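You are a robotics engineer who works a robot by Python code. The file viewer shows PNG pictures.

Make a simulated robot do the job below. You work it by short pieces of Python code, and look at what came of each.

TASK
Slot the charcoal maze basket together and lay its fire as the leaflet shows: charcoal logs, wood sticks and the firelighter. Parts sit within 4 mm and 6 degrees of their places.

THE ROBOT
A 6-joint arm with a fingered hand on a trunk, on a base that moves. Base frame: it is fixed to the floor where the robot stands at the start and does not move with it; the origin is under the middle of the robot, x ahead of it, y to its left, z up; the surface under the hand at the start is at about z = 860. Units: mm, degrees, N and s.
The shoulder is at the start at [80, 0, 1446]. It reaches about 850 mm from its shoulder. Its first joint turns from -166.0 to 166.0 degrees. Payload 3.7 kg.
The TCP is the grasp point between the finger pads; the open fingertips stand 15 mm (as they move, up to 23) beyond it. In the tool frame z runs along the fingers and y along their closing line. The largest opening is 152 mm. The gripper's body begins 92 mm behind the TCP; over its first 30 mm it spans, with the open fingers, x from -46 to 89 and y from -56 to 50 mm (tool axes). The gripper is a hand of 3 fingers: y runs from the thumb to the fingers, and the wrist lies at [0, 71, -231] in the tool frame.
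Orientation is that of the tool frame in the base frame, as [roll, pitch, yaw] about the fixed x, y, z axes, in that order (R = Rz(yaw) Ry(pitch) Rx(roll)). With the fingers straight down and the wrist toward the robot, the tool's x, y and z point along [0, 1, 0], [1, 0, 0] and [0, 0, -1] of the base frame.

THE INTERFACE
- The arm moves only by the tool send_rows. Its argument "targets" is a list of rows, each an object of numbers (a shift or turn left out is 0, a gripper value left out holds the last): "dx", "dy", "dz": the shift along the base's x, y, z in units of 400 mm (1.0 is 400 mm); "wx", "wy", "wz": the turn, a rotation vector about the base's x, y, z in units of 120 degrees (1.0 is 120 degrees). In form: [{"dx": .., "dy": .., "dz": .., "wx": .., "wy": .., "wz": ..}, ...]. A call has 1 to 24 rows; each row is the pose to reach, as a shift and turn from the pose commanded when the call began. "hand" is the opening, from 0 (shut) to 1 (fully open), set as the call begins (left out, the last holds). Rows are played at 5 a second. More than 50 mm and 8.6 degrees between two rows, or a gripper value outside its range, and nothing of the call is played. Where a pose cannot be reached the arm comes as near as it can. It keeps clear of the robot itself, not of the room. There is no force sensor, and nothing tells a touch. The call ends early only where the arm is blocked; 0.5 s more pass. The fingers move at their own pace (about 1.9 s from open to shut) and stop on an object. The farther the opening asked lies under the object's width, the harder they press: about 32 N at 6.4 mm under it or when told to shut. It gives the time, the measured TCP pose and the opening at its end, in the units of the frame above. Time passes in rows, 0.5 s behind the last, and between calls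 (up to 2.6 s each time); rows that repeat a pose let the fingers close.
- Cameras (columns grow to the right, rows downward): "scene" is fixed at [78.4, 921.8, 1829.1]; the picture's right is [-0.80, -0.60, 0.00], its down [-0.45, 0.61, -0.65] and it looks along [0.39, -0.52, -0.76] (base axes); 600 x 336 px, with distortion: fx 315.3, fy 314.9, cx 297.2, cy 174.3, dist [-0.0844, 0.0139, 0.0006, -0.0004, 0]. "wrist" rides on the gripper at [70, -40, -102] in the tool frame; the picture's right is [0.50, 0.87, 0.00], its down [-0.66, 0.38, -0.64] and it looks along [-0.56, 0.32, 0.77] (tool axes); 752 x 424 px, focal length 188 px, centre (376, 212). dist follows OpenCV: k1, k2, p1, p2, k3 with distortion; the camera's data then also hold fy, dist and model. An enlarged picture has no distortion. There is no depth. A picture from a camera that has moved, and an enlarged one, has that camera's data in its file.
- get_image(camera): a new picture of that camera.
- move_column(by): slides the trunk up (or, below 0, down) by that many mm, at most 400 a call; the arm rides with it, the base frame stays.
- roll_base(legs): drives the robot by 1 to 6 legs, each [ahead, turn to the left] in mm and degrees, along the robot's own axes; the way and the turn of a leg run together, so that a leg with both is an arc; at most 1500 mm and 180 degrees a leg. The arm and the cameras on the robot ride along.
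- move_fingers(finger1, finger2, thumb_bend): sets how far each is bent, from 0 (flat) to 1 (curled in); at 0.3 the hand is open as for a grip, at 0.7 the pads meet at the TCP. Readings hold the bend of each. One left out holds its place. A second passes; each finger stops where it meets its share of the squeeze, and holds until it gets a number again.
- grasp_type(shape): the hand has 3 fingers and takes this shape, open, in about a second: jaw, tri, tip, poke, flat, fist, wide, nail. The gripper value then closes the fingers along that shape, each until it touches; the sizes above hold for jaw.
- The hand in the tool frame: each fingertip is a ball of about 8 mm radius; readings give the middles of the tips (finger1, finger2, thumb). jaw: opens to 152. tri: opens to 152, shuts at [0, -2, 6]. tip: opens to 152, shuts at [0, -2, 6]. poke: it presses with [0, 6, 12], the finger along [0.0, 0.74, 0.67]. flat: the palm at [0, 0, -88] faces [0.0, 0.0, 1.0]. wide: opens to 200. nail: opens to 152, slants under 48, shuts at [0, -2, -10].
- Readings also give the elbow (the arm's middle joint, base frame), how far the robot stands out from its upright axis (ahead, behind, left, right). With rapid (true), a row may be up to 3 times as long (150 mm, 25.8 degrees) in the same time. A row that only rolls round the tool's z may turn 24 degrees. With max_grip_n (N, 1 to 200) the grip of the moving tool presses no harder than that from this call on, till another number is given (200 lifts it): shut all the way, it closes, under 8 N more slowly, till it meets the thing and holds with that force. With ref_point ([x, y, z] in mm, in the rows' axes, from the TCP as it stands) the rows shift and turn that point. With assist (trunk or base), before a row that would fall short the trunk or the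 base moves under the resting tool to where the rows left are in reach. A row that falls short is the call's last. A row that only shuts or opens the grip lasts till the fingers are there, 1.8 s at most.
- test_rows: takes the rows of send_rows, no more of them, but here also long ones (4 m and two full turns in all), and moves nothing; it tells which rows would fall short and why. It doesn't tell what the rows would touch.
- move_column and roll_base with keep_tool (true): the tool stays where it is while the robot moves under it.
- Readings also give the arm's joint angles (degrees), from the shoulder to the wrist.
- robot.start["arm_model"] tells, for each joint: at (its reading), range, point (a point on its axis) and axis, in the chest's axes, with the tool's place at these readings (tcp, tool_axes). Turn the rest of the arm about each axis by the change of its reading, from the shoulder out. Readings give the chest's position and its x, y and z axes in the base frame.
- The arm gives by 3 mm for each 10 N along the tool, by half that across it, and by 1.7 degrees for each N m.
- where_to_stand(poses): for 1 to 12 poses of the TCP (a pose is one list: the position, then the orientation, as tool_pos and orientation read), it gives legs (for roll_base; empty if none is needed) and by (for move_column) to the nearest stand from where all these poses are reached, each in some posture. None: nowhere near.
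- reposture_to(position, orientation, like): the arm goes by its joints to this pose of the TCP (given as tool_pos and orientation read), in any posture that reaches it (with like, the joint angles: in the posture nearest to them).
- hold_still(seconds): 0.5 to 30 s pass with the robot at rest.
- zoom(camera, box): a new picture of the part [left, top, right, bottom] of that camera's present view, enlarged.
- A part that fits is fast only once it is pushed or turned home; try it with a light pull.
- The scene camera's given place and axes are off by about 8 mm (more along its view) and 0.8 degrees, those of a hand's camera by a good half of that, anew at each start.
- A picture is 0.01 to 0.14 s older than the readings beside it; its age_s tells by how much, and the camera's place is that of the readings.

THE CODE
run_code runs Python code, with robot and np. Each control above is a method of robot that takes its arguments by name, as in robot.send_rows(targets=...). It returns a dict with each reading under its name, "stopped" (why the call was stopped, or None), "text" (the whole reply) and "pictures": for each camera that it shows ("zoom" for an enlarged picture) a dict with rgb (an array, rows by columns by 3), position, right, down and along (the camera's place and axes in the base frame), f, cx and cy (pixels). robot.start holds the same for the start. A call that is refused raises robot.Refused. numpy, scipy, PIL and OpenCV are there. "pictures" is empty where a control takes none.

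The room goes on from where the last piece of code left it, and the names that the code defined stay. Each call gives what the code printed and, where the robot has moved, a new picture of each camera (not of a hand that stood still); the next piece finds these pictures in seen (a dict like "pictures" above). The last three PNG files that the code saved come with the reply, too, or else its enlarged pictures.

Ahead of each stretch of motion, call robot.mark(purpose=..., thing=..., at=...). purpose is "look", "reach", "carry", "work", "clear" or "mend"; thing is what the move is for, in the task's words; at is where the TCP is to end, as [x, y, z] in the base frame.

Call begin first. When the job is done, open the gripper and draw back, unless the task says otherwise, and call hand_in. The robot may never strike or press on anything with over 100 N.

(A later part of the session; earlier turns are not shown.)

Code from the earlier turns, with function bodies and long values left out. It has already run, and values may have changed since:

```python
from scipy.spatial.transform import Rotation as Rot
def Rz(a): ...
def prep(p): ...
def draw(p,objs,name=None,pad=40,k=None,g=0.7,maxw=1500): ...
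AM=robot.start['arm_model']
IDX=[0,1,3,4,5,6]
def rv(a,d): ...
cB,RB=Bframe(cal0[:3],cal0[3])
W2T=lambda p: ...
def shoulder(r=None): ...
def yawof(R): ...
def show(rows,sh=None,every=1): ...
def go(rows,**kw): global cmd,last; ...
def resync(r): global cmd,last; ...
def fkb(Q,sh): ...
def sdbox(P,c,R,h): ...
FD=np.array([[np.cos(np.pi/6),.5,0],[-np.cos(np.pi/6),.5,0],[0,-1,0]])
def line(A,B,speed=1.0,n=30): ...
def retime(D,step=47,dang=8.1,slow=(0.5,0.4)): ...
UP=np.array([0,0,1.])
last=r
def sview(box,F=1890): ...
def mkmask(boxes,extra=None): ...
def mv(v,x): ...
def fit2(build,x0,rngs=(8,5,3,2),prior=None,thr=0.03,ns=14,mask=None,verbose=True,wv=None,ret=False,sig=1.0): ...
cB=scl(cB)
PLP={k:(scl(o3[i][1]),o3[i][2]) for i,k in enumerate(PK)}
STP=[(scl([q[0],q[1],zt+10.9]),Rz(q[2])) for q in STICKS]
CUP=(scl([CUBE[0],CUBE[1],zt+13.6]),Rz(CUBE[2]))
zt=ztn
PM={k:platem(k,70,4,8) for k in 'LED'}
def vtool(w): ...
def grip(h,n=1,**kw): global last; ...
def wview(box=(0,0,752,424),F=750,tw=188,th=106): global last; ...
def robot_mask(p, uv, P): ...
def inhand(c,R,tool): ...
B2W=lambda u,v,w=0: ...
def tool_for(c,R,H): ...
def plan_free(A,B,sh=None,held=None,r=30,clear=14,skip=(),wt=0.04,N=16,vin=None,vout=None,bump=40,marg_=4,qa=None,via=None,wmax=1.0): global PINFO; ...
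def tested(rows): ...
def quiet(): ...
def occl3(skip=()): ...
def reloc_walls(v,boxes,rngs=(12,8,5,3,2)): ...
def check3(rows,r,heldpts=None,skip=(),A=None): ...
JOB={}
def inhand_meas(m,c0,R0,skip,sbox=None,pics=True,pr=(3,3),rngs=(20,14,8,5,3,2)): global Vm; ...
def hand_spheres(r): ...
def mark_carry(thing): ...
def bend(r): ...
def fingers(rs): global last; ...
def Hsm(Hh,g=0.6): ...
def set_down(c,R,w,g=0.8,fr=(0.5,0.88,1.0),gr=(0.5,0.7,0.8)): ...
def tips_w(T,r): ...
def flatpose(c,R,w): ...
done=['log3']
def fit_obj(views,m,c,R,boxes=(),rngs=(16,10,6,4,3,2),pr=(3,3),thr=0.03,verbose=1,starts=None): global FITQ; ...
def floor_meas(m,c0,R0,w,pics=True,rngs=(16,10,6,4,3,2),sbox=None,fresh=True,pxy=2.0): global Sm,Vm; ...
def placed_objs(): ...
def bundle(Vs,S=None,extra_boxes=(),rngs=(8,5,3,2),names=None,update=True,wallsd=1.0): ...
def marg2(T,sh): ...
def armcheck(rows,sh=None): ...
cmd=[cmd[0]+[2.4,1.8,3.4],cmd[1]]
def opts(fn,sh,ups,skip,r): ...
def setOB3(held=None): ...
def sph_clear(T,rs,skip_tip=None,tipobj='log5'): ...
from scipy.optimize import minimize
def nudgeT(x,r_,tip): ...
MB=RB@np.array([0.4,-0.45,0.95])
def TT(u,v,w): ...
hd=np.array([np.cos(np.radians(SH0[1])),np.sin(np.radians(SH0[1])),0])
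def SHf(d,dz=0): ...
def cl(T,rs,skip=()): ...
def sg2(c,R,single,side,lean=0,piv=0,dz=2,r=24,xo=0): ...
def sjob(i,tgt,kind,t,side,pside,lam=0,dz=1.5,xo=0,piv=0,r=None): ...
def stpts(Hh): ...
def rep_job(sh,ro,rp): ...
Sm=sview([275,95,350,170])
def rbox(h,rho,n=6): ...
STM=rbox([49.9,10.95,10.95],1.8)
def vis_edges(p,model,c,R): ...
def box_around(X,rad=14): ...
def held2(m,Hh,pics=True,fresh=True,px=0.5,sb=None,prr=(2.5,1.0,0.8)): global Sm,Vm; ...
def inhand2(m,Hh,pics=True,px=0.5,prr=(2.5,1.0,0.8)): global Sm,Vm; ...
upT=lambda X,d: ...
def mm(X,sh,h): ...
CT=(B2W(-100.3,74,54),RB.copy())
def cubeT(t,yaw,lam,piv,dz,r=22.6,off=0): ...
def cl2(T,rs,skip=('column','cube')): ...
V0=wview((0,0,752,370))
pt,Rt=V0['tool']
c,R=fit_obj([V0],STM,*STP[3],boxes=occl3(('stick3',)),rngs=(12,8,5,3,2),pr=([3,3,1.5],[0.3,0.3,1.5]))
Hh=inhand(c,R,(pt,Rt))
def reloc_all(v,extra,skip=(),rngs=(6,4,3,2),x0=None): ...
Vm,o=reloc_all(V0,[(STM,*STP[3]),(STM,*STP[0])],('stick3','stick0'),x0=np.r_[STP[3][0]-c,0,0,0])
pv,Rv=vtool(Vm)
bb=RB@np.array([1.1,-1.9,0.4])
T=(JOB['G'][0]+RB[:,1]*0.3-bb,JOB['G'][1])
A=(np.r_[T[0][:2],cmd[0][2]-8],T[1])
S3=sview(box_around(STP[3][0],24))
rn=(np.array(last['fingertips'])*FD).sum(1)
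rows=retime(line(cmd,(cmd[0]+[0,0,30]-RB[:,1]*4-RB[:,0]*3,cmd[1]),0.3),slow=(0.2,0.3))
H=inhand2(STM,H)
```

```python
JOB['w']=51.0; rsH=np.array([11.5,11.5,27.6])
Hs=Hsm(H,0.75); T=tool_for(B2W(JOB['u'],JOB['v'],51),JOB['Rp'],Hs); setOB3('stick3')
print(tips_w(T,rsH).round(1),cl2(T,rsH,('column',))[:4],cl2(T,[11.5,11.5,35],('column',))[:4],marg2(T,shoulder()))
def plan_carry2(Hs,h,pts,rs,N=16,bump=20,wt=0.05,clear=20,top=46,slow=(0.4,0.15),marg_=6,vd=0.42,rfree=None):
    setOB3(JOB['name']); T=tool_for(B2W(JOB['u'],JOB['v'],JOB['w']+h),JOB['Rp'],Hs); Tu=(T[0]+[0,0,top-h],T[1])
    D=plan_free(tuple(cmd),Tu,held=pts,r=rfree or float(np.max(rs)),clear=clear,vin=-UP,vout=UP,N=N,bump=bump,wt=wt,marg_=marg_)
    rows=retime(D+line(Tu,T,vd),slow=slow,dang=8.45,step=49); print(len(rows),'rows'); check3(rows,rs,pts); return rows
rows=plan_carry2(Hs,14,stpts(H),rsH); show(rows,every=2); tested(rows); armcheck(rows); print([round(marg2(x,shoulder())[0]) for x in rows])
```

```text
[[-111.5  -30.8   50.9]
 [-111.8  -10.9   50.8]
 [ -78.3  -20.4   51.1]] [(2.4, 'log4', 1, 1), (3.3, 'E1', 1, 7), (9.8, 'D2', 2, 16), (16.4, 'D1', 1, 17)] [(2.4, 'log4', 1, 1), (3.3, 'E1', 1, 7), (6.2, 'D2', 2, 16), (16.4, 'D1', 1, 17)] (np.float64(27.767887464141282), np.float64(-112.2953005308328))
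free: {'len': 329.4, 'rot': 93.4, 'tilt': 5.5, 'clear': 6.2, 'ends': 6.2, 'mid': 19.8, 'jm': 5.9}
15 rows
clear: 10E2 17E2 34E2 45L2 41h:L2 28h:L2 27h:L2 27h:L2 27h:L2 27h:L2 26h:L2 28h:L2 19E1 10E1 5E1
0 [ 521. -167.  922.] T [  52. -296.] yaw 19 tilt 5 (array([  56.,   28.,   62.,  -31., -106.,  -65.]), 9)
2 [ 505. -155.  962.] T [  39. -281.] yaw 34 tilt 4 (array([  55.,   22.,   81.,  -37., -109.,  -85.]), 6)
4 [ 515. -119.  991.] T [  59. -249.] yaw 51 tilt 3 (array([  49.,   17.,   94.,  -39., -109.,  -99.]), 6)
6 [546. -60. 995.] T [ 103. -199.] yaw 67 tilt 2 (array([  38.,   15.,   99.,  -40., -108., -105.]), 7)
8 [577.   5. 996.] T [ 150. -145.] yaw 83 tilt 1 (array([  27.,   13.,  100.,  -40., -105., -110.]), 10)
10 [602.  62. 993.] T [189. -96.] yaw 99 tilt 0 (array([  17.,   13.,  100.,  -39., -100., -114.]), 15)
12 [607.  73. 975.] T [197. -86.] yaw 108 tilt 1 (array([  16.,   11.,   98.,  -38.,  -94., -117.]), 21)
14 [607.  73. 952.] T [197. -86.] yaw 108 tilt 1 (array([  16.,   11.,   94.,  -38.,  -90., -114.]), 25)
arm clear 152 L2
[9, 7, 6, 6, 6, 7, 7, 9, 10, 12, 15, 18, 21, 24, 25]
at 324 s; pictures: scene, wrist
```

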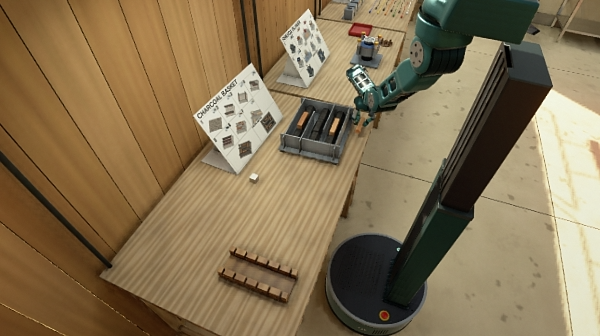

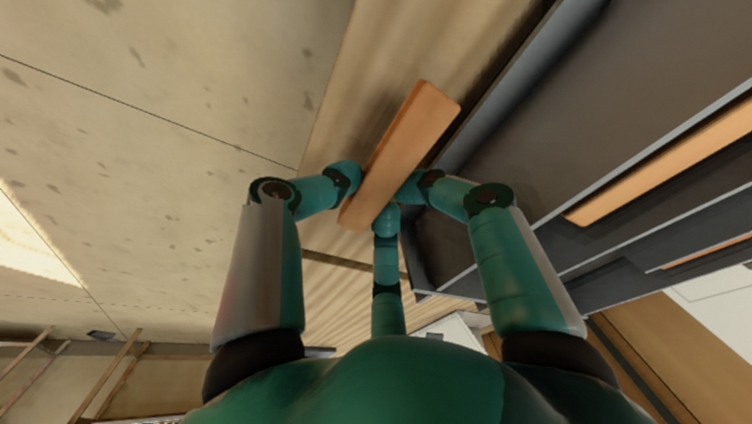

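```python
mark_carry('wood stick'); go(rows)
def held3(m,Hh,pics=True,prr=(3,1.5,1.2),sb=None,pr=(1.5,2,3)):
    global Vm,Sm
    pt,Rt=cmd[0]+MB,cmd[1]; c0,R0=pt+Rt@Hh[0],Rt@Hh[1]
    Vm=reloc_walls(wview((0,0,752,370)),occl3((JOB['name'],))+[(c0,R0,m[0].max(0))],rngs=(8,5,3,2))
    pv,Rv=vtool(Vm); c0,R0=pv+Rv@Hh[0],Rv@Hh[1]; tp=pv+np.array(last['fingertips'])@Rv.T
    Sm=sview(sb or box_around(c0,20)); rg=(12,8,5,3,2)
    c,R=fit_obj([Vm,Sm],m,c0,R0,boxes=occl3((JOB['name'],)),pr=(list(pr),list(prr)),starts=[(np.zeros(6),rg),(np.zeros(6),rg[2:])]+[(np.r_[0,0,a,0,0,0],rg[1:]) for a in(3,-3,-6)])
    Hn=inhand(c,R,(pv,Rv)); print('moved in the grip',Hh[1].T@(Hn[0]-Hh[0]),'vision-cmd',RB.T@(pv-cmd[0]))
    print('object uvw',RB.T@(c-cB),'rot',np.degrees(RB.T@Rot.from_matrix(R@JOB['Rp'].T).as_rotvec())); print('tips',((tp-cB)@RB).round(1).tolist())
    if pics: draw(Vm,[(m,c,R)],'a.png',pad=160,maxw=1000,g=0.7); draw(Sm,[(m,c,R)],'b.png',pad=140,maxw=800,g=0.7)
    else: quiet()
    return c,R,Hn
c,R,H=held3(STM,H)
```

```text
t 327.7 pos [608.4  73.3 951.8] err [ 1.76 -0.18  0.23] rot [ 0.38  0.15 -0.37] w 27.4 stop None
  r [13.14 10.63 27.6 ] z [2.8 4.7 6.8] q [  16.   11.   94.  -38.  -90. -114.]
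n 389 med 0.48 inl 0.8 sd 
cam corr [-0.94 -0.43 -0.22  0.02 -0.06 -0.09]
obj corr [ 0.18  0.2  -1.09 -0.49 -2.96 -0.14] score 122 n 152 inl 0.97
moved in the grip [ 0.18  0.2  -1.09] vision-cmd [0.3  0.47 0.58]
object uvw [-95.37 -36.42  64.48] rot [ 2.87  1.92 -0.48]
tips [[-112.9, -31.3, 68.8], [-111.2, -11.3, 66.7], [-78.0, -20.5, 64.7]]
at 328 s; pictures: scene, wrist, a.png, b.png
```

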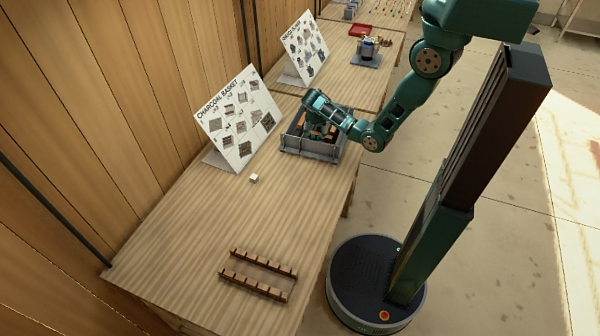

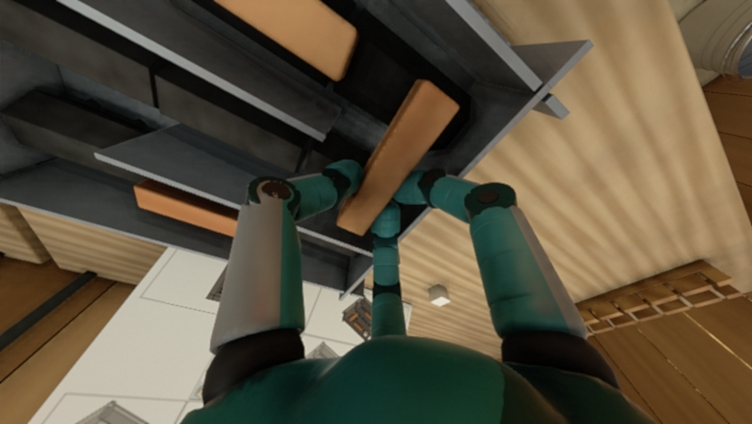

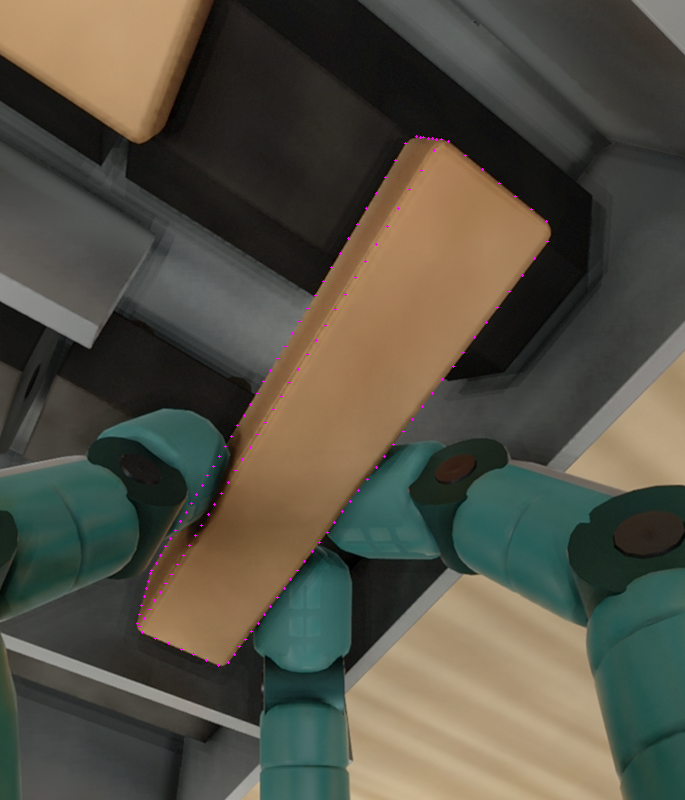

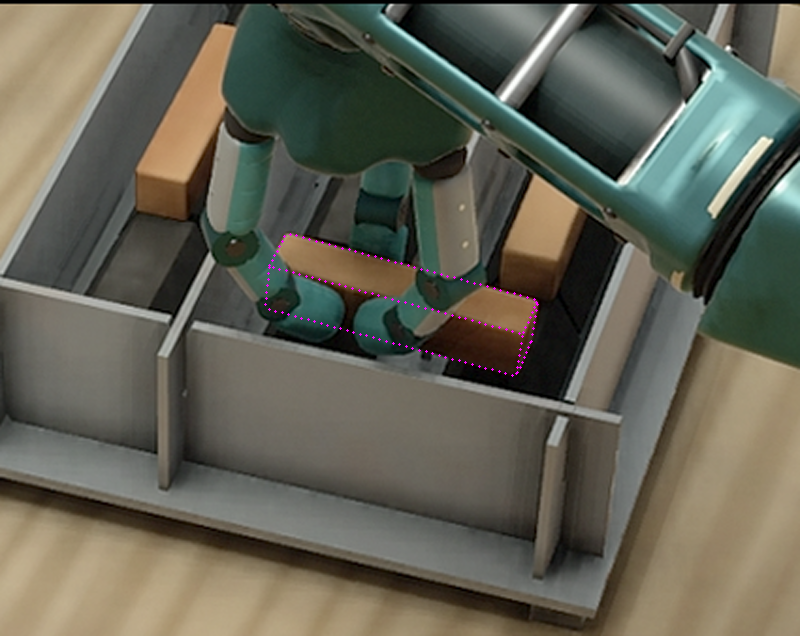

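```python
JOB['u']=-96.2
set_down(c,R,51.2,g=0.85,gr=(0.85,0.45,0.8))
c,R,H=held3(STM,H,pics=True)
```

```text
move [ -0.9   -0.31 -14.11] [-2.44 -0.86  0.38]
t 328.8 pos [606.7  74.4 938.1] err [0.63 0.15 0.64] rot [ 0.07 -0.11 -0.23] w 27.8 stop None
  r [12.47 10.63 26.1 ] z [2.4 4.7 5.7] q [  14.   12.   89.  -40.  -88. -112.]
n 379 med 0.51 inl 0.73 sd 
cam corr [ 1.13 -0.94 -0.88  0.03 -0.08 -0.06]
obj corr [ 0.06  0.02  0.38 -0.41  0.84  0.05] score 110 n 133 inl 0.97
moved in the grip [0.06 0.02 0.38] vision-cmd [0.52 0.03 0.26]
object uvw [-95.78 -37.28  51.3 ] rot [-0.14  0.14  0.01]
tips [[-112.5, -32.0, 55.0], [-111.8, -12.3, 51.8], [-80.1, -20.5, 51.9]]
at 329 s; pictures: scene, wrist, a.png, b.png
```

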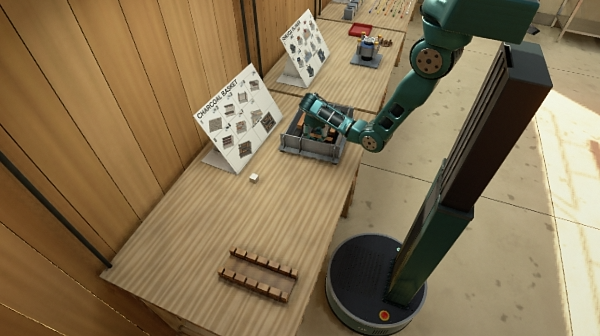

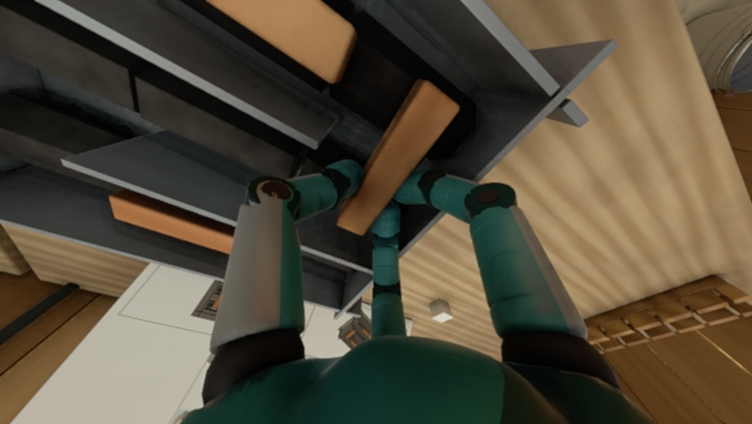

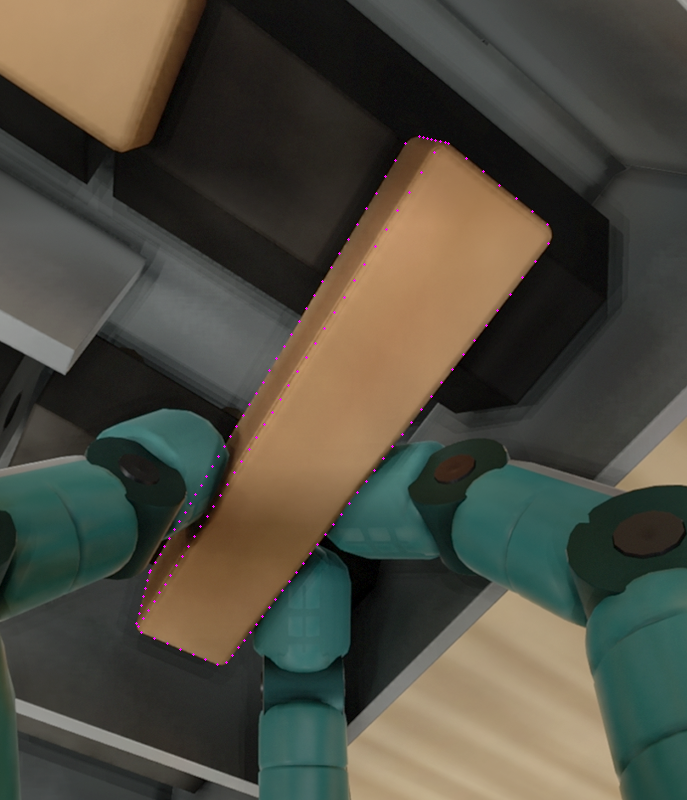

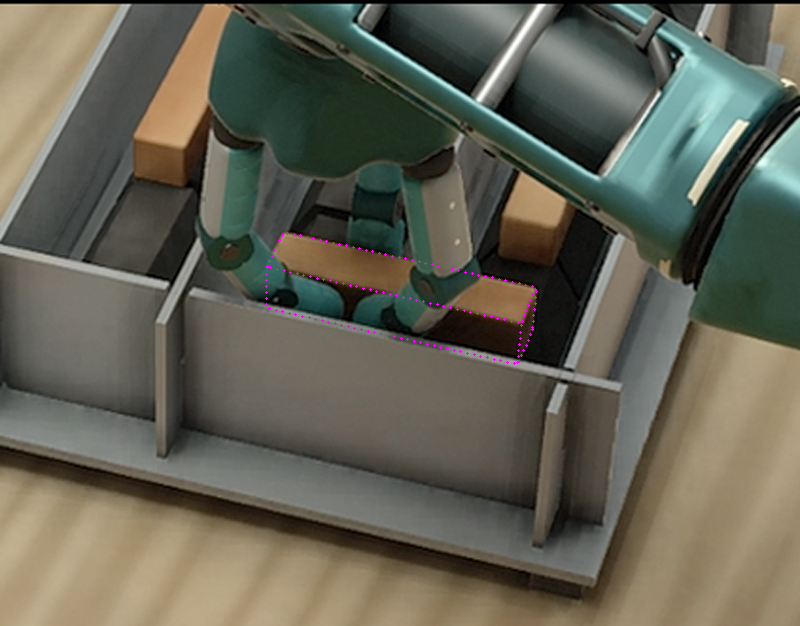

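```python
robot.mark(purpose='clear',thing='wood stick',at=(cmd[0]+[0,0,40]).tolist())
print(last['bend'],bend(15.5),bend(35))
fingers([16,15.5,35])
JOB['u']=-95.3
c,R=floor_meas(STM,c,R,50.95,sbox=box_around(c,20),rngs=(12,8,5,3,2))
pv,Rv=vtool(Vm); tp=pv+np.array(last['fingertips'])@Rv.T; print(((tp-cB)@RB).round(1).tolist())
```

```text
[0.69, 0.69, 0.61] 0.6605263157894736 0.5578947368421052
t 330.1 pos [605.6  74.1 937. ] err [-0.47 -0.15 -0.46] rot [ 0.16 -0.08 -0.23] w 37.2 stop None
  r [20.98 16.32 38.2 ] z [3.  3.9 5.9] q [  14.   12.   89.  -40.  -88. -112.]
  bend [0.65, 0.67, 0.54]
n 354 med 0.51 inl 0.74 sd 
cam corr [ 0.14 -0.9  -1.19 -0.09 -0.06 -0.08]
vision-cmd [ 1.7   0.1  -0.41]
obj corr [-0.07 -1.67  0.04 -0.15 -0.04 -0.8 ] score 141 n 206 inl 0.93
object uvw [-94.11 -37.35  50.99] rot [ 0.04 -0.17 -0.79]
[[-116.1, -39.0, 54.0], [-113.6, -7.3, 51.6], [-66.8, -21.0, 51.3]]
at 330 s; pictures: scene, wrist, a.png, b.png
```

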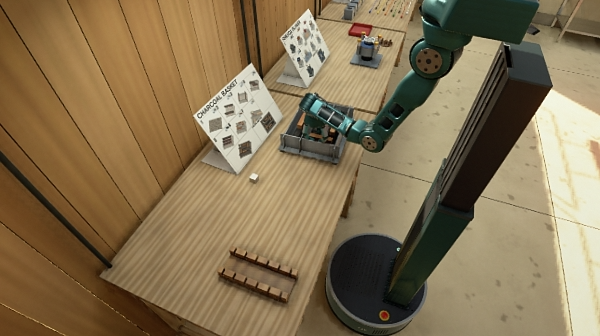

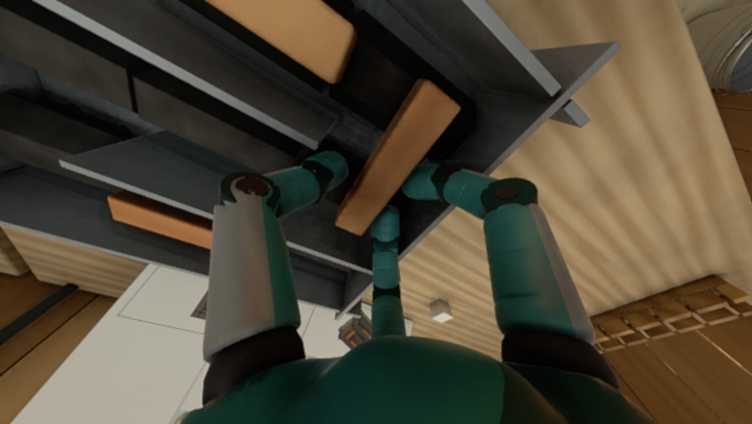

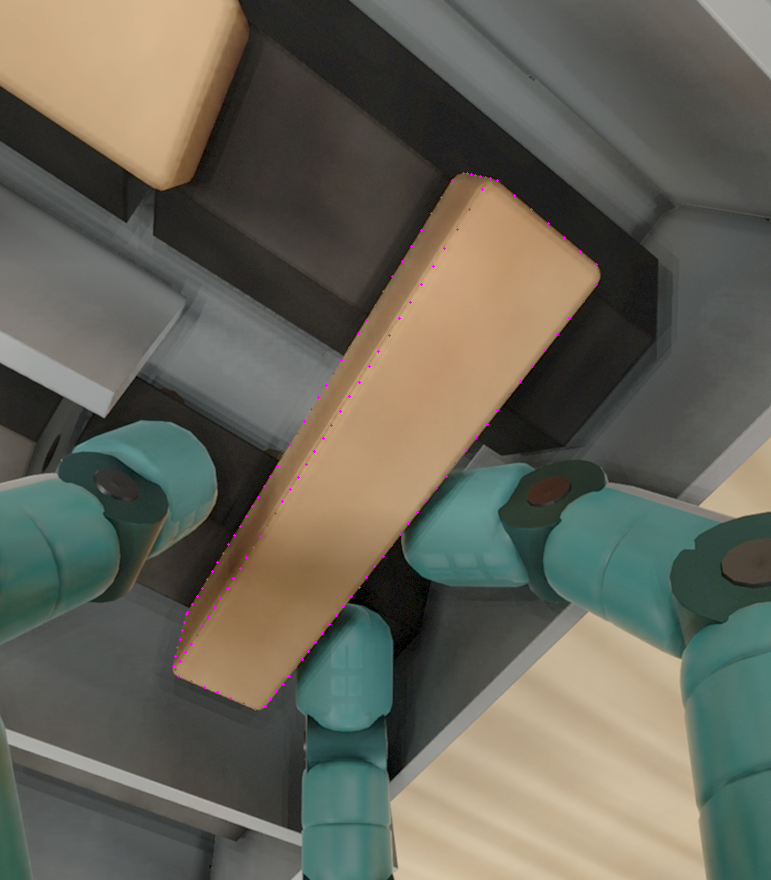

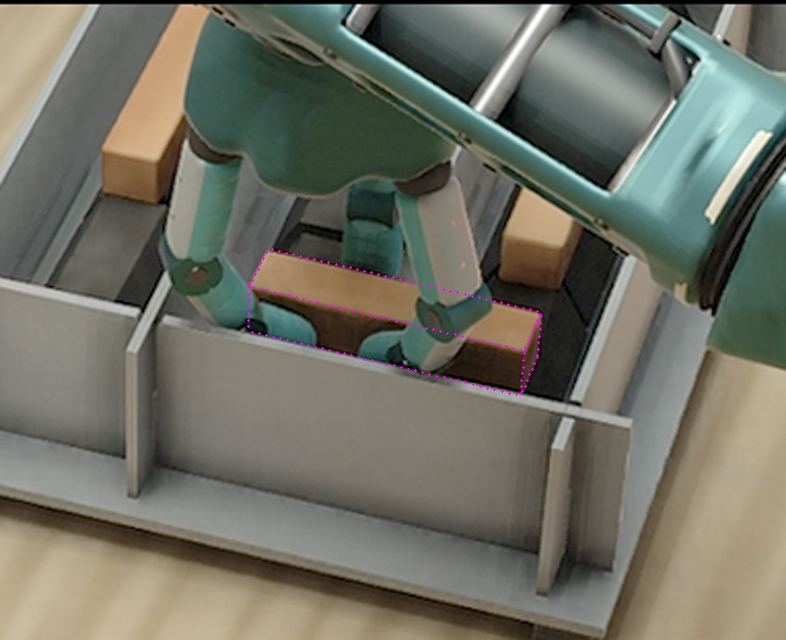

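```python
STP[3]=flatpose(c,R,50.95); done.append('stick3'); setOB3()
print(cl2((pv,Rv),[21,16.3,38.2],('column',))[:4])
Vrel=Vm; Srel=Sm; PLP0={k:(v[0].copy(),v[1].copy()) for k,v in PLP.items()}
pre=line(cmd,(cmd[0]+RB@[-0.5,0,46],cmd[1]),0.6); rr=retime(pre,slow=(0.2,0.6)); print(len(rr)); tested(rr); go(rr)
Vm=reloc_walls(wview((0,0,752,370)),occl3(()),rngs=(8,5,3,2)); print('vision-cmd',RB.T@(vtool(Vm)[0]-cmd[0]))
Sm=sview([275,95,350,170]); out=bundle([Vm],Sm,names=list(placed_objs()),wallsd=1.0,update=False); draw(Sm,out[1][6:],'b.png',pad=120,maxw=900,g=0.55)
```

```text
[(-0.1, 'E1', 0, 16), (0.5, 'stick3', 1, 1), (1.0, 'log4', 1, 1), (5.7, 'D2', 2, 16)]
3
t 331.2 pos [608.4  73.1 982.3] err [ 2.47 -1.61 -1.16] rot [ 0.   -0.24 -0.22] w 32.7 stop None
  r [15.68 15.58 37.3 ] z [3.9 5.5 5.5] q [  15.   13.   98.  -40.  -96. -119.]
n 456 med 0.46 inl 0.75 sd 
cam corr [ 1.46 -0.35 -0.76  0.06 -0.1  -0.01]
vision-cmd [1.93 0.44 0.13]
holes [0]
n 1546 med 0.2 inl 0.89 sd 
cam [ 1.58 -0.44 -0.65  0.05 -0.08 -0.  ]
walls {'L1': [-0.0, 0.1, -0.2, -0.0], 'L2': [-0.0, 0.1, -0.0, -0.0], 'E1': [-0.1, 0.0, -0.1, 0.1], 'E2': [-0.4, -0.0, 0.2, -0.1], 'D1': [0.4, 0.1, -0.1, 0.0], 'D2': [0.4, -0.1, -0.3, 0.0]}
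  log3 [ 91.8 -72.2  20. ] yaw -0.2
  log1 [-88.1 -74.2  20. ] yaw 0.3
  log2 [  2.4 -73.6  20. ] yaw -0.5
  log0 [90.2 -0.3 20. ] yaw 0.5
  log6 [-91.7  73.3  20. ] yaw -1.1
  log7 [89.  74.6 20. ] yaw 1.0
  log8 [-0.2 71.5 20. ] yaw -1.2
  log4 [-90.9  -0.9  20. ] yaw -1.6
  log5 [ 1.3  1.2 20. ] yaw 0.2
  stick0 [ -0.4 -74.5  51. ] yaw 0.1
  stick1 [-0.4 74.4 50.9] yaw -0.3
  stick3 [-95.2 -37.3  51. ] yaw 89.3
at 331 s; pictures: scene, wrist, b.png
```

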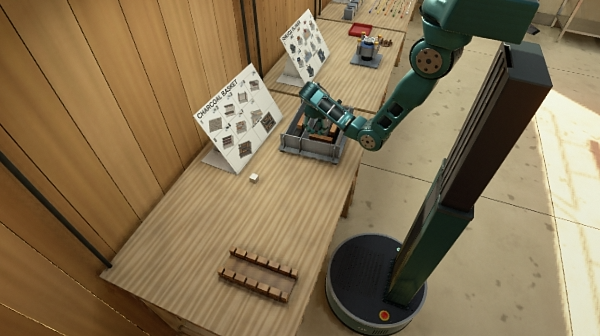

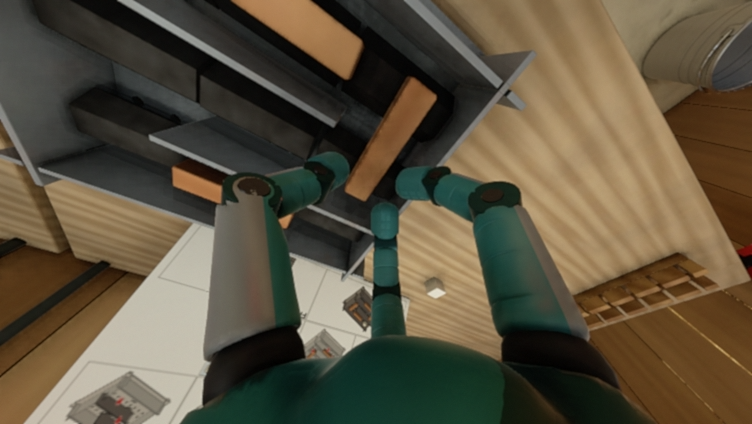

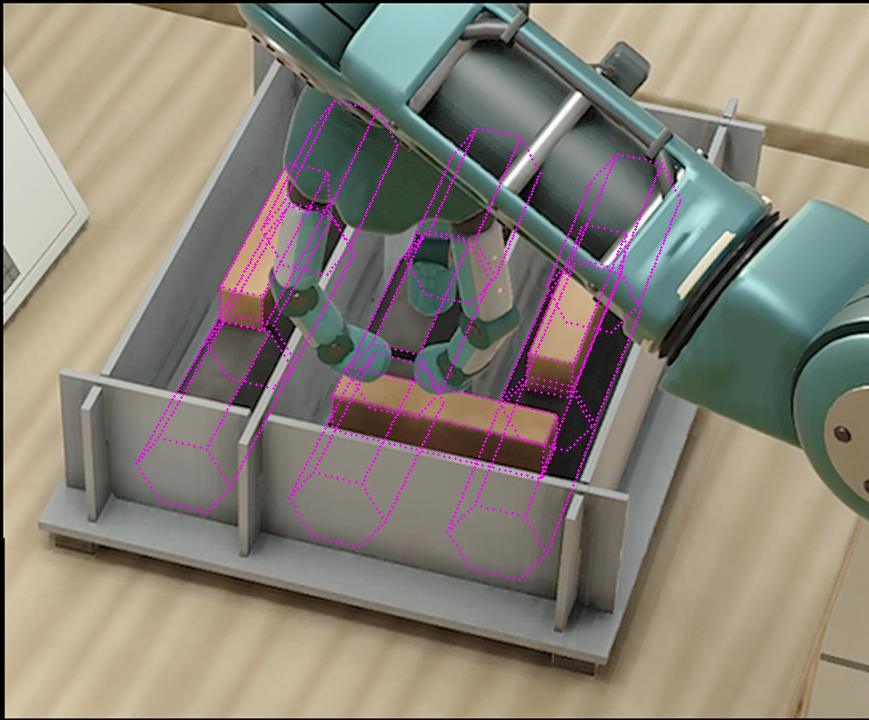

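```python
STP[3]=flatpose(out[1][6+list(placed_objs()).index('stick3')][1],STP[3][1],50.95); setOB3(); SH0=shoulder()
GAP=28+2*6.0
def gp(c,R,a,b,ra,lam,piv,dz,off=0,yw=0,gap=GAP):
    # finger a on the object's -x face, finger b on its +x face
    rb=(-ra+np.sqrt(ra**2-4*(ra**2-gap**2)))/2; A=FD[a]*ra+[0,0,6]; B=FD[b]*rb+[0,0,6]; ex=(B-A)/np.linalg.norm(B-A); ez=np.array([0,0,1.]); Mt=np.stack([ex,np.cross(-ez,ex),-ez],1)
    Rt=R@Rz(yw)@rv([0,1,0],piv)@rv([1,0,0],lam)@Mt.T
    return (c+R[:,2]*dz+R[:,1]*off-Rt@((A+B)/2),Rt),rb
def evalc(a,b,ra,lam,piv,dz,rt,yaw,off=0,yw=0,oa=2.0,ob=5.0):
    T,rb=gp(CT[0],RB@Rz(yaw),a,b,ra,lam,piv,dz,off,yw); rs=np.full(3,float(rt)); rs[a]=ra+oa; rs[b]=rb+ob
    s=cl2(T,rs); t=3-a-b; HP,HR=hand_spheres(rs); nW=len(HP[:-5])//3; W=T[0]+HP[t*nW:(t+1)*nW]@T[1].T; fc=(sdbox(W,CT[0],RB,np.full(3,14.))-HR[t*nW:(t+1)*nW]).min()
    return T,rb,s,fc
for a,b in((0,1),(1,0),(0,2),(2,0),(1,2),(2,1)):
    for ra in(12,23,31):
        def cost(x):
            lam,piv,rt=x; T,rb,s,fc=evalc(a,b,ra,lam,np.clip(piv,-10,10),5,np.clip(rt,8,70),0)
            return -min(s[0][0],fc-2,4)+0.02*abs(lam)+0.05*abs(piv)+0.01*abs(rt-30)
        bb=min((minimize(cost,x0,method='Nelder-Mead',options=dict(xatol=0.5,fatol=0.05,maxfev=120,initial_simplex=np.array(x0)+np.vstack([np.zeros(3),np.diag([8,3,8])]))) for x0 in([0,6,40],[-15,6,20],[15,6,20],[0,6,55])),key=lambda b:b.fun)
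        lam,piv,rt=bb.x; T,rb,s,fc=evalc(a,b,ra,lam,np.clip(piv,-10,10),5,np.clip(rt,8,70),0)
        print(a,b,'ra %d rb %.0f lam %.0f piv %.0f rt %.0f psi %.0f'%(ra,rb,lam,piv,rt,yawof(T[1])),s[:3],'free-cube %.1f'%fc,[tuple(int(round(x)) for x in marg2(T,SHf(d))) for d in(0,130,200)])
```

```text
0 1 ra 12 rb 33 lam 19 piv 10 rt 42 psi 1 [(-0.6, 'E1', 0, 16), (-0.5, 'D1', 2, 0), (0.0, 'stick1', 1, 16)] free-cube 25.9 [(-2, -17), (-16, -27), (-19, -37)]
0 1 ra 23 rb 23 lam 9 piv 12 rt 34 psi 16 [(-2.1, 'E1', 0, 3), (-1.6, 'D1', 2, 0), (-0.9, 'stick3', 2, 4)] free-cube 23.0 [(3, -30), (-17, -44), (-19, -53)]
0 1 ra 31 rb 14 lam 5 piv 10 rt 36 psi 29 [(-2.4, 'E1', 0, 3), (-1.8, 'D1', 2, 0), (1.0, 'stick3', 2, 3)] free-cube 22.8 [(-99, 0), (-13, -57), (-15, -66)]
1 0 ra 12 rb 33 lam -20 piv 12 rt 43 psi -146 [(-0.6, 'E1', 1, 16), (-0.6, 'L1', 2, 0), (0.0, 'stick1', 0, 16)] free-cube 26.6 [(4, 133), (20, 137), (14, 133)]
1 0 ra 23 rb 23 lam -23 piv 10 rt 39 psi -161 [(-1.6, 'E1', 1, 3), (-1.0, 'L1', 2, 0), (1.1, 'stick1', 0, 16)] free-cube 24.3 [(-99, 0), (23, 149), (19, 145)]
1 0 ra 31 rb 14 lam -15 piv 10 rt 38 psi -174 [(-2.2, 'E1', 1, 3), (-2.1, 'L1', 2, 0), (2.6, 'stick1', 0, 16)] free-cube 23.3 [(9, 163), (14, 158), (19, 153)]
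0 2 ra 12 rb 33 lam -19 piv 10 rt 42 psi 94 [(-0.7, 'E1', 0, 16), (-0.5, 'L1', 1, 0), (7.1, 'log6', 2, 1)] free-cube 26.6 [(-99, 0), (9, -111), (6, -117)]
0 2 ra 23 rb 23 lam -23 piv 10 rt 39 psi 79 [(-1.6, 'E1', 0, 3), (-1.0, 'L1', 1, 0), (7.2, 'stick1', 2, 16)] free-cube 24.3 [(-99, 0), (5, -96), (0, -106)]
0 2 ra 31 rb 14 lam -8 piv 10 rt 42 psi 66 [(-2.3, 'E1', 0, 3), (2.4, 'L1', 1, 0), (7.3, 'stick1', 2, 16)] free-cube 27.9 [(-99, 0), (1, -87), (-2, -95)]
2 0 ra 12 rb 33 lam 2 piv 8 rt 44 psi -118 [(0.9, 'E1', 2, 3), (0.9, 'stick1', 0, 16), (4.7, 'D1', 1, 0)] free-cube 30.3 [(28, 101), (12, 100), (4, 96)]
2 0 ra 23 rb 23 lam -3 piv 8 rt 35 psi -103 [(0.4, 'D1', 1, 0), (0.4, 'E1', 2, 3), (0.4, 'stick1', 0, 16)] free-cube 25.0 [(12, 86), (2, 90), (-6, 87)]
2 0 ra 31 rb 14 lam -5 piv 10 rt 39 psi -90 [(0.7, 'D1', 1, 0), (0.7, 'E1', 2, 2), (0.8, 'stick3', 1, 2)] free-cube 25.4 [(-99, 0), (-4, 79), (-13, 76)]
1 2 ra 12 rb 33 lam 12 piv 10 rt 39 psi 121 [(-1.5, 'E1', 1, 16), (-0.9, 'D1', 0, 0), (7.0, 'log6', 2, 1)] free-cube 24.9 [(44, -121), (25, -131), (13, -140)]
1 2 ra 23 rb 23 lam 2 piv 10 rt 34 psi 137 [(-2.4, 'E1', 1, 3), (-2.0, 'stick3', 0, 3), (-1.0, 'D1', 0, 0)] free-cube 23.6 [(32, -140), (21, -151), (13, -159)]
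1 2 ra 31 rb 14 lam -0 piv 10 rt 36 psi 149 [(-2.6, 'E1', 1, 3), (-2.3, 'D1', 0, 0), (-0.3, 'stick3', 0, 3)] free-cube 22.4 [(16, -156), (6, -166), (-3, -175)]
2 1 ra 12 rb 33 lam -3 piv 8 rt 43 psi -28 [(0.9, 'E1', 2, 3), (0.9, 'stick1', 1, 16), (2.1, 'L1', 0, 0)] free-cube 28.5 [(-99, 0), (-22, 16), (-30, 11)]
2 1 ra 23 rb 23 lam -17 piv 10 rt 39 psi -41 [(1.0, 'E1', 2, 2), (1.0, 'stick1', 1, 16), (1.1, 'L1', 0, 0)] free-cube 26.4 [(-99, 0), (-99, 0), (-27, 32)]
2 1 ra 31 rb 14 lam 0 piv 10 rt 41 psi -55 [(0.7, 'E1', 2, 2), (1.8, 'L1', 0, 0), (2.2, 'stick1', 1, 16)] free-cube 27.4 [(-99, 0), (-15, 42), (-24, 39)]
at 331 s; pictures: none, as the robot has not moved
```

```python
def cubeplace(tilt,drop=0.5):
    e=B2W(-100.3+12.5,74,40+drop); Q=rv(RB[:,1],tilt); return e+Q@(CT[0]+[0,0,drop]-e),Q@RB
for lam in(12,16):
  for piv,tilt in((6,4),(6,7),(3,8),(0,10),(0,13)):
    c_,R_=cubeplace(tilt); T,rb=gp(c_,R_,1,2,23.1,lam,piv,4.5)
    print(lam,piv,tilt,'hold',cl2(T,[58,23.1,23.1])[:3],'open',cl2(T,[58,24.5,27.5])[:4],[round(marg2(T,SHf(d))[0]) for d in(150,180,200)])
CUP=(np.r_[CUP[0][:2],zt+14],flatpose(*CUP,0)[1])
for k in range(4):
    G,_=gp(CUP[0],CUP[1]@Rz(90*k),1,2,23.1,14,4,4.5); print(k,round(yawof(G[1])),cl2(G,[58,31,31])[:2],[(d,)+tuple(int(round(x)) for x in marg2(G,SHf(d)))+(round(marg2(upT(G,40),SHf(d))[0]),) for d in(150,180,200)])
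for ln in(2,4,6):
    sjob(2,'right','side',2,-1,-1,ln,1.8,0); print(ln,cl2(JOB['G'],30,('column','stick2'))[:2],cl2(JOB['T'],[20,20,30],('column',))[:3],[(d,round(marg2(JOB['G'],SHf(d))[0]),round(marg2(JOB['T'],SHf(d))[0])) for d in(150,180,200,215)])
```

```text
12 6 4 hold [(-15.9, 'stick3', 0, 3), (-2.7, 'log4', 0, 1), (0.7, 'E1', 1, 3)] open [(-15.9, 'stick3', 0, 3), (-2.7, 'log4', 0, 1), (-0.1, 'E1', 1, 3), (7.1, 'stick1', 2, 16)] [18, 13, 9]
12 6 7 hold [(-15.8, 'stick3', 0, 2), (-2.0, 'log4', 0, 1), (3.1, 'E1', 1, 3)] open [(-15.8, 'stick3', 0, 2), (-2.0, 'log4', 0, 1), (2.4, 'E1', 1, 3), (4.9, 'stick1', 2, 16)] [16, 12, 8]
12 3 8 hold [(-16.5, 'stick3', 0, 2), (-1.9, 'log4', 0, 1), (2.7, 'E1', 1, 3)] open [(-16.5, 'stick3', 0, 2), (-1.9, 'log4', 0, 1), (1.9, 'E1', 1, 3), (6.1, 'stick1', 2, 16)] [17, 12, 9]
12 0 10 hold [(-17.3, 'stick3', 0, 2), (-1.7, 'log4', 0, 1), (3.1, 'E1', 1, 3)] open [(-17.3, 'stick3', 0, 2), (-1.7, 'log4', 0, 1), (2.2, 'E1', 1, 3), (6.6, 'stick1', 2, 16)] [18, 13, 9]
12 0 13 hold [(-18.0, 'stick3', 0, 2), (-1.1, 'log4', 0, 1), (5.5, 'E1', 1, 3)] open [(-18.0, 'stick3', 0, 2), (-1.1, 'log4', 0, 1), (4.3, 'stick1', 2, 16), (4.8, 'E1', 1, 3)] [16, 11, 7]
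16 6 4 hold [(-15.9, 'stick3', 0, 4), (-7.6, 'log4', 0, 1), (0.8, 'E1', 1, 3)] open [(-15.9, 'stick3', 0, 4), (-7.6, 'log4', 0, 1), (0.0, 'E1', 1, 3), (7.1, 'stick1', 2, 16)] [17, 11, 7]
16 6 7 hold [(-16.4, 'stick3', 0, 4), (-6.8, 'log4', 0, 1), (3.2, 'E1', 1, 3)] open [(-16.4, 'stick3', 0, 4), (-6.8, 'log4', 0, 1), (2.6, 'E1', 1, 3), (4.9, 'stick1', 2, 16)] [16, 10, 6]
16 3 8 hold [(-16.3, 'stick3', 0, 3), (-6.8, 'log4', 0, 1), (2.8, 'E1', 1, 3)] open [(-16.3, 'stick3', 0, 3), (-6.8, 'log4', 0, 1), (2.0, 'E1', 1, 3), (6.1, 'stick1', 2, 16)] [16, 11, 6]
16 0 10 hold [(-17.2, 'stick3', 0, 3), (-6.5, 'log4', 0, 1), (3.2, 'E1', 1, 3)] open [(-17.2, 'stick3', 0, 3), (-6.5, 'log4', 0, 1), (2.4, 'E1', 1, 3), (6.6, 'stick1', 2, 16)] [17, 11, 7]
16 0 13 hold [(-17.8, 'stick3', 0, 3), (-5.9, 'log4', 0, 1), (5.6, 'E1', 1, 3)] open [(-17.8, 'stick3', 0, 3), (-5.9, 'log4', 0, 1), (4.4, 'stick1', 2, 16), (4.9, 'E1', 1, 3)] [15, 10, 5]
0 -142 [(-6.7, 'table', 0, 1), (24.3, 'leaflet', 3, 2)] [(150, 23, 149, 18), (180, 23, 149, 17), (200, 23, 149, 17)]
1 -52 [(-19.5, 'leaflet', 0, 16), (-6.7, 'table', 0, 1)] [(150, 1, 68, 8), (180, 12, 75, 3), (200, 9, 78, 1)]
2 38 [(-6.7, 'table', 0, 1), (29.1, 'leaflet', 1, 16)] [(150, 3, 5, -11), (180, -6, 5, -16), (200, -9, 5, -19)]
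3 128 [(-6.7, 'table', 0, 1), (52.5, 'leaflet', 2, 1)] [(150, 33, -77, 27), (180, 27, -76, 25), (200, 23, -74, 23)]
2 [(3.8, 'table', 1, 1), (3.9, 'base', 0, 16)] [(-2.5, 'E2', 2, 16), (3.8, 'log0', 0, 1), (3.8, 'log7', 1, 1)] [(150, -99, 35), (180, 3, 31), (200, 7, 29), (215, 10, 27)]
4 [(2.9, 'base', 0, 16), (3.0, 'table', 1, 1)] [(-1.2, 'E2', 2, 16), (3.2, 'log0', 0, 1), (3.2, 'log7', 1, 1)] [(150, -99, 37), (180, 5, 33), (200, 9, 30), (215, 12, 28)]
6 [(1.9, 'base', 0, 16), (2.2, 'table', 1, 1)] [(0.2, 'E2', 2, 16), (2.5, 'log0', 0, 1), (2.5, 'log7', 1, 1)] [(150, -99, 38), (180, 7, 34), (200, 11, 32), (215, 14, 29)]
at 331 s; pictures: none, as the robot has not moved
```

```python
for lam in(-12,-16,-20):
  for piv,tilt in((5,5),(3,8),(0,10)):
    c_,R_=cubeplace(tilt); T,rb=gp(c_,R_,1,2,23.1,lam,piv,4.5)
    print(lam,piv,tilt,'open',cl2(T,[56,24.5,27.5])[:5],[(round(marg2(T,SHf(d))[0]),round(marg2(upT(T,40),SHf(d))[0])) for d in(150,180,205)])
G,_=gp(CUP[0],CUP[1]@Rz(270),1,2,23.1,-16,3,4.5); print(round(yawof(G[1])),cl2(G,[56,31,31])[:2],[(d,)+tuple(int(round(x)) for x in marg2(G,SHf(d)))+(round(marg2(upT(G,40),SHf(d))[0]),) for d in(150,180,205)])
for d in(50,100,150,205): print(d,cl2((cmd[0]+hd*d,cmd[1]),[16,16,37])[:3])
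print(robot.where_to_stand(poses=[list(map(float,JOB['G'][0]))+list(map(float,Rot.from_matrix(JOB['G'][1]).as_euler('xyz',degrees=True)))])['text'])
```

```text
-12 5 5 open [(-1.6, 'E1', 1, 16), (3.9, 'stick3', 0, 0), (5.4, 'stick1', 2, 16), (7.0, 'log6', 2, 1), (11.9, 'L1', 2, 7)] [(17, 15), (14, 12), (12, 10)]
-12 3 8 open [(-0.0, 'E1', 1, 16), (4.4, 'stick1', 2, 16), (4.4, 'stick3', 0, 0), (7.1, 'log6', 2, 1), (11.8, 'L1', 2, 7)] [(16, 14), (14, 12), (11, 9)]
-12 0 10 open [(-0.0, 'E1', 1, 16), (4.7, 'stick1', 2, 16), (4.8, 'stick3', 0, 0), (7.9, 'log6', 2, 1), (12.4, 'L1', 2, 7)] [(17, 14), (14, 12), (12, 9)]
-16 5 5 open [(-2.4, 'E1', 1, 16), (5.0, 'stick1', 2, 16), (6.8, 'log6', 2, 1), (8.4, 'stick3', 0, 0), (9.6, 'L1', 2, 7)] [(16, 14), (14, 11), (12, 9)]
-16 3 8 open [(-0.8, 'E1', 1, 16), (4.0, 'stick1', 2, 16), (6.8, 'log6', 2, 1), (8.9, 'stick3', 0, 0), (9.5, 'L1', 2, 8)] [(16, 13), (13, 11), (11, 9)]
-16 0 10 open [(-0.8, 'E1', 1, 16), (4.3, 'stick1', 2, 16), (7.6, 'log6', 2, 1), (9.3, 'stick3', 0, 0), (10.1, 'L1', 2, 7)] [(16, 13), (14, 11), (11, 9)]
-20 5 5 open [(-3.3, 'E1', 1, 16), (4.7, 'stick1', 2, 16), (6.5, 'log6', 2, 1), (7.0, 'L1', 2, 8), (12.8, 'stick3', 0, 0)] [(16, 13), (13, 10), (11, 8)]
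-20 3 8 open [(-1.6, 'E1', 1, 16), (3.7, 'stick1', 2, 16), (6.6, 'log6', 2, 1), (6.8, 'L1', 2, 8), (13.3, 'stick3', 0, 0)] [(15, 12), (13, 10), (10, 8)]
-20 0 10 open [(-1.6, 'E1', 1, 16), (3.9, 'stick1', 2, 16), (7.3, 'log6', 2, 1), (7.7, 'L1', 2, 8), (13.7, 'stick3', 0, 0)] [(15, 13), (13, 10), (11, 8)]
129 [(7.8, 'table', 2, 1), (46.5, 'leaflet', 2, 17)] [(150, 22, -100, 14), (180, 18, -101, 10), (205, 16, -101, 8)]
50 [(18.2, 'D1', 1, 1), (24.0, 'E1', 1, 1), (28.1, 'stick3', 0, 0)]
100 [(21.0, 'L1', 1, 1), (25.5, 'E1', 1, 1), (26.8, 'D1', 0, 1)]
150 [(19.2, 'L1', 0, 1), (28.8, 'E1', 0, 1), (48.8, 'stick1', 2, 1)]
205 [(41.5, 'E1', 0, 16), (45.1, 'leaflet', 1, 16), (47.9, 'L1', 0, 16)]
legs: [[0.0, -45.0], [106.1, 0.0], [0.0, 45.0]]
by: -300.0
at 331 s; pictures: scene, wrist
```

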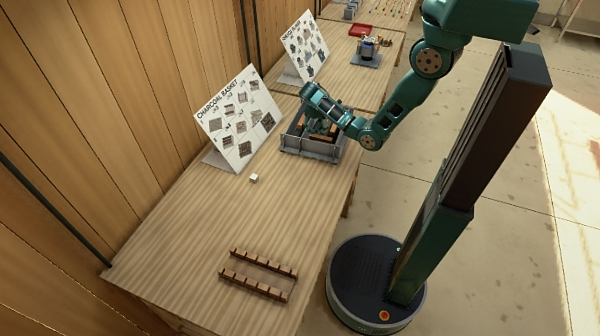

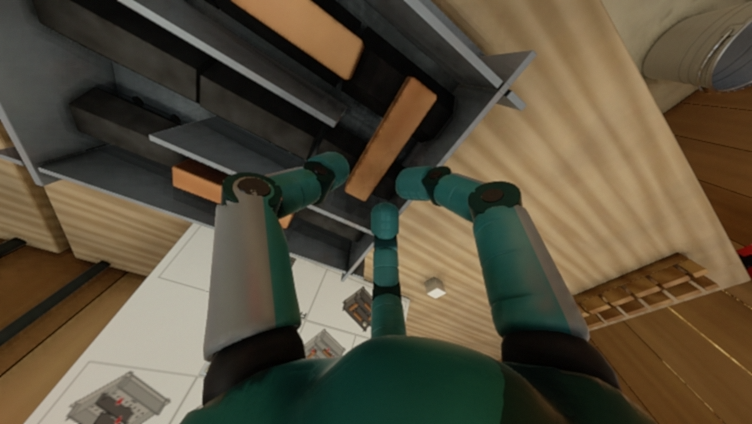

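```python
bx_,by_,bh_=last['robot x, y, heading']; b0=np.array([bx_,by_,0])
def arc(a,t,f=1.0):
    a*=f;t*=f; th=np.radians(t); loc=np.array([a,0,0]) if abs(t)<1e-6 else np.array([a/th*np.sin(th),a/th*(1-np.cos(th)),0]); b=b0+Rz(bh_)@loc; Q=Rz(t)
    return (lambda p:b+Q@(p-b0)),Q,b
c_,R_=cubeplace(9); TC,_=gp(c_,R_,1,2,23.1,-12,2,4.5); GC,_=gp(CUP[0],CUP[1]@Rz(270),1,2,23.1,-12,2,4.5); sjob(2,'right','side',2,-1,-1,2,1.8,0)
for a in(150,175,200):
    for t in(-15,-22,-30,-38):
        F,Q,b=arc(a,t); sh=(F(SH0[0]),SH0[1]+t); mn=min(cl2((arc(a,t,f)[0](cmd[0]),arc(a,t,f)[1]@cmd[1]),[16,16,37])[0] for f in np.linspace(0,1,15))
        f2=lambda X,h:'%d/%d'%(marg2(X,sh)[0],marg2(upT(X,h),sh)[0])
        col=[b+Rz(bh_+t)@[-59,s*125,0] for s in(1,-1)]
        print(a,t,'base',b[:2].round(),'hand',F(cmd[0])[:2].round(),'s2',f2(JOB['G'],35),'right',f2(JOB['T'],45),'cube',f2(GC,35),'place',f2(TC,40),mn[:2],'column-table',[round(W2T(p)[0]) for p in col])
```

```text
Traceback (most recent call last):
  File "code253", line 11, in <module>
    print(a,t,'base',b[:2].round(),'hand',F(cmd[0])[:2].round(),'s2',f2(JOB['G'],35),'right',f2(JOB['T'],45),'cube',f2(GC,35),'place',f2(TC,40),mn[:2],'column-table',[round(W2T(p)[0]) for p in col])
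                                                                     ~~^^^^^^^^^^^^^
  File "code253", line 9, in <lambda>
    f2=lambda X,h:'%d/%d'%(marg2(X,sh)[0],marg2(upT(X,h),sh)[0])
                           ~~~~~^^^^^^
  File "code152", line 4, in marg2
    _,_,J=fkb(q[IDX][None],sh); e=Rz(sh[1]).T@(J[2][0]-sh[0]); me=max(e[0]+88,abs(e[1])-135)/4
          ~~~^^^^^^^^^^^^^^^^^
  File "code26", line 10, in fkb
    return R@TC+t,R@TA,J
           ~^~~
ValueError: setting an array element with a sequence. The requested array has an inhomogeneous shape after 2 dimensions. The detected shape was (2, 3) + inhomogeneous part.
at 331 s; pictures: none, as the robot has not moved
```

```python
TCu=TC; TC=np.array(AM['tcp'])
print('model check',fkb(np.array(last['joint angles'])[IDX][None],shoulder())[0][0]-np.array(last['tool_pos']))
for a in(150,175,200):
    for t in(-15,-22,-30,-38):
        Fm,Qm,bm=arc(a,t); sh=(Fm(SH0[0]),SH0[1]+t); mn=min(cl2((arc(a,t,f)[0](cmd[0]),arc(a,t,f)[1]@cmd[1]),[16,16,37])[0] for f in np.linspace(0,1,15))
        f2=lambda X,h:'%d/%d'%(marg2(X,sh)[0],marg2(upT(X,h),sh)[0])
        col=[bm+Rz(bh_+t)@[-59,s*125,0] for s in(1,-1)]
        print(a,t,'base',bm[:2].round(),'hand',Fm(cmd[0])[:2].round(),'s2',f2(JOB['G'],35),'right',f2(JOB['T'],45),'cube',f2(GC,35),'place',f2(TCu,40),mn[:2],'column-table',[round(W2T(p)[0]) for p in col])
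```

```text
model check [-0.88  0.74  1.18]
150 -15 base [298. 145.] hand [725. -23.] s2 8/18 right 38/34 cube 21/14 place 22/17 (17.7, 'D1') column-table [-107, -173]
150 -22 base [298. 136.] hand [702. -83.] s2 12/23 right 40/33 cube 21/14 place 24/16 (17.8, 'D1') column-table [-92, -187]
150 -30 base [298. 126.] hand [ 667. -147.] s2 16/27 right 39/31 cube 14/15 place 23/15 (19.3, 'D2') column-table [-76, -202]
150 -38 base [297. 116.] hand [ 624. -206.] s2 18/29 right 37/29 cube 7/17 place 22/14 (17.6, 'D2') column-table [-61, -216]
175 -15 base [323. 148.] hand [750. -20.] s2 15/26 right 36/31 cube 18/11 place 20/16 (17.7, 'D1') column-table [-82, -148]
175 -22 base [323. 138.] hand [727. -81.] s2 19/31 right 37/33 cube 18/11 place 23/15 (17.7, 'D1') column-table [-68, -162]
175 -30 base [323. 126.] hand [ 692. -147.] s2 24/35 right 36/31 cube 19/12 place 22/14 (18.2, 'E2') column-table [-52, -178]
175 -38 base [321. 114.] hand [ 649. -208.] s2 27/38 right 36/29 cube 14/13 place 21/13 (17.6, 'D2') column-table [-38, -193]
200 -15 base [348. 152.] hand [775. -17.] s2 21/32 right 33/28 cube 15/8 place 19/16 (17.5, 'L1') column-table [-57, -123]
200 -22 base [348. 139.] hand [752. -80.] s2 26/35 right 32/31 cube 15/8 place 23/14 (17.7, 'D1') column-table [-43, -138]
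200 -30 base [347. 126.] hand [ 717. -147.] s2 31/38 right 31/31 cube 16/9 place 21/13 (17.6, 'E2') column-table [-28, -154]
200 -38 base [346. 112.] hand [ 673. -210.] s2 34/41 right 30/29 cube 18/10 place 20/12 (18.1, 'E2') column-table [-14, -169]
at 331 s; pictures: none, as the robot has not moved
```

```python
robot.mark(purpose='reach',thing='wood stick',at=JOB['G'][0].round(1).tolist())
r=robot.roll_base(legs=[[160,-24]]); resync(r); print(r['text'])
setOB3(); V0=wview((0,0,752,370)); print('picture tool - reading',V0['tool'][0]-cmd[0])
Vm,o=reloc_all(V0,[(STM,*STP[i]) for i in(0,1,3)],('stick0','stick1','stick3'),rngs=(12,8,5,3,2)); pv,Rv=vtool(Vm); print('vision-cmd',RB.T@(pv-cmd[0]),np.degrees(RB.T@Rot.from_matrix(Rv@cmd[1].T).as_rotvec())); draw(Vm,o,'a.png',pad=20,maxw=1300)
```

```text
time: 333.3
tool_pos: [712.1, -97.4, 981.6]
orientation: [-179.1, -3.0, 174.8]
width: 33.9
shape: fingers
bend: [0.65, 0.66, 0.55]
fingertips: [[15.7, 9.3, 5.5], [-14.4, 7.7, 6.2], [0.3, -37.3, 5.5]]
joint angles: [14.7, 13.1, 0.0, 97.3, -39.6, -95.9, -118.9]
elbow: [491.5, 78.7, 1155.2]
trunk travel left (down, up): [-839.0, 1.0]
robot x, y, heading: [311.9, 136.5, -8.9]
stands out: [491.0, 268.0, 304.0, 304.0]
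chest position: [313.9, 136.2, 1478.7]
chest axes: [[0.9879, -0.1551, -0.0017], [0.1551, 0.9879, 0.0004], [0.0017, -0.0006, 1.0]]
picture tool - reading [-1.64  1.72  0.63]
n 724 med 0.44 inl 0.81 sd 
cam corr [ 1.22 -2.47  0.69 -0.   -0.01 -0.08]
vision-cmd [ 0.68 -0.57  1.34] [-0.09  0.05 -0.08]
at 333 s; pictures: scene, wrist, a.png
```

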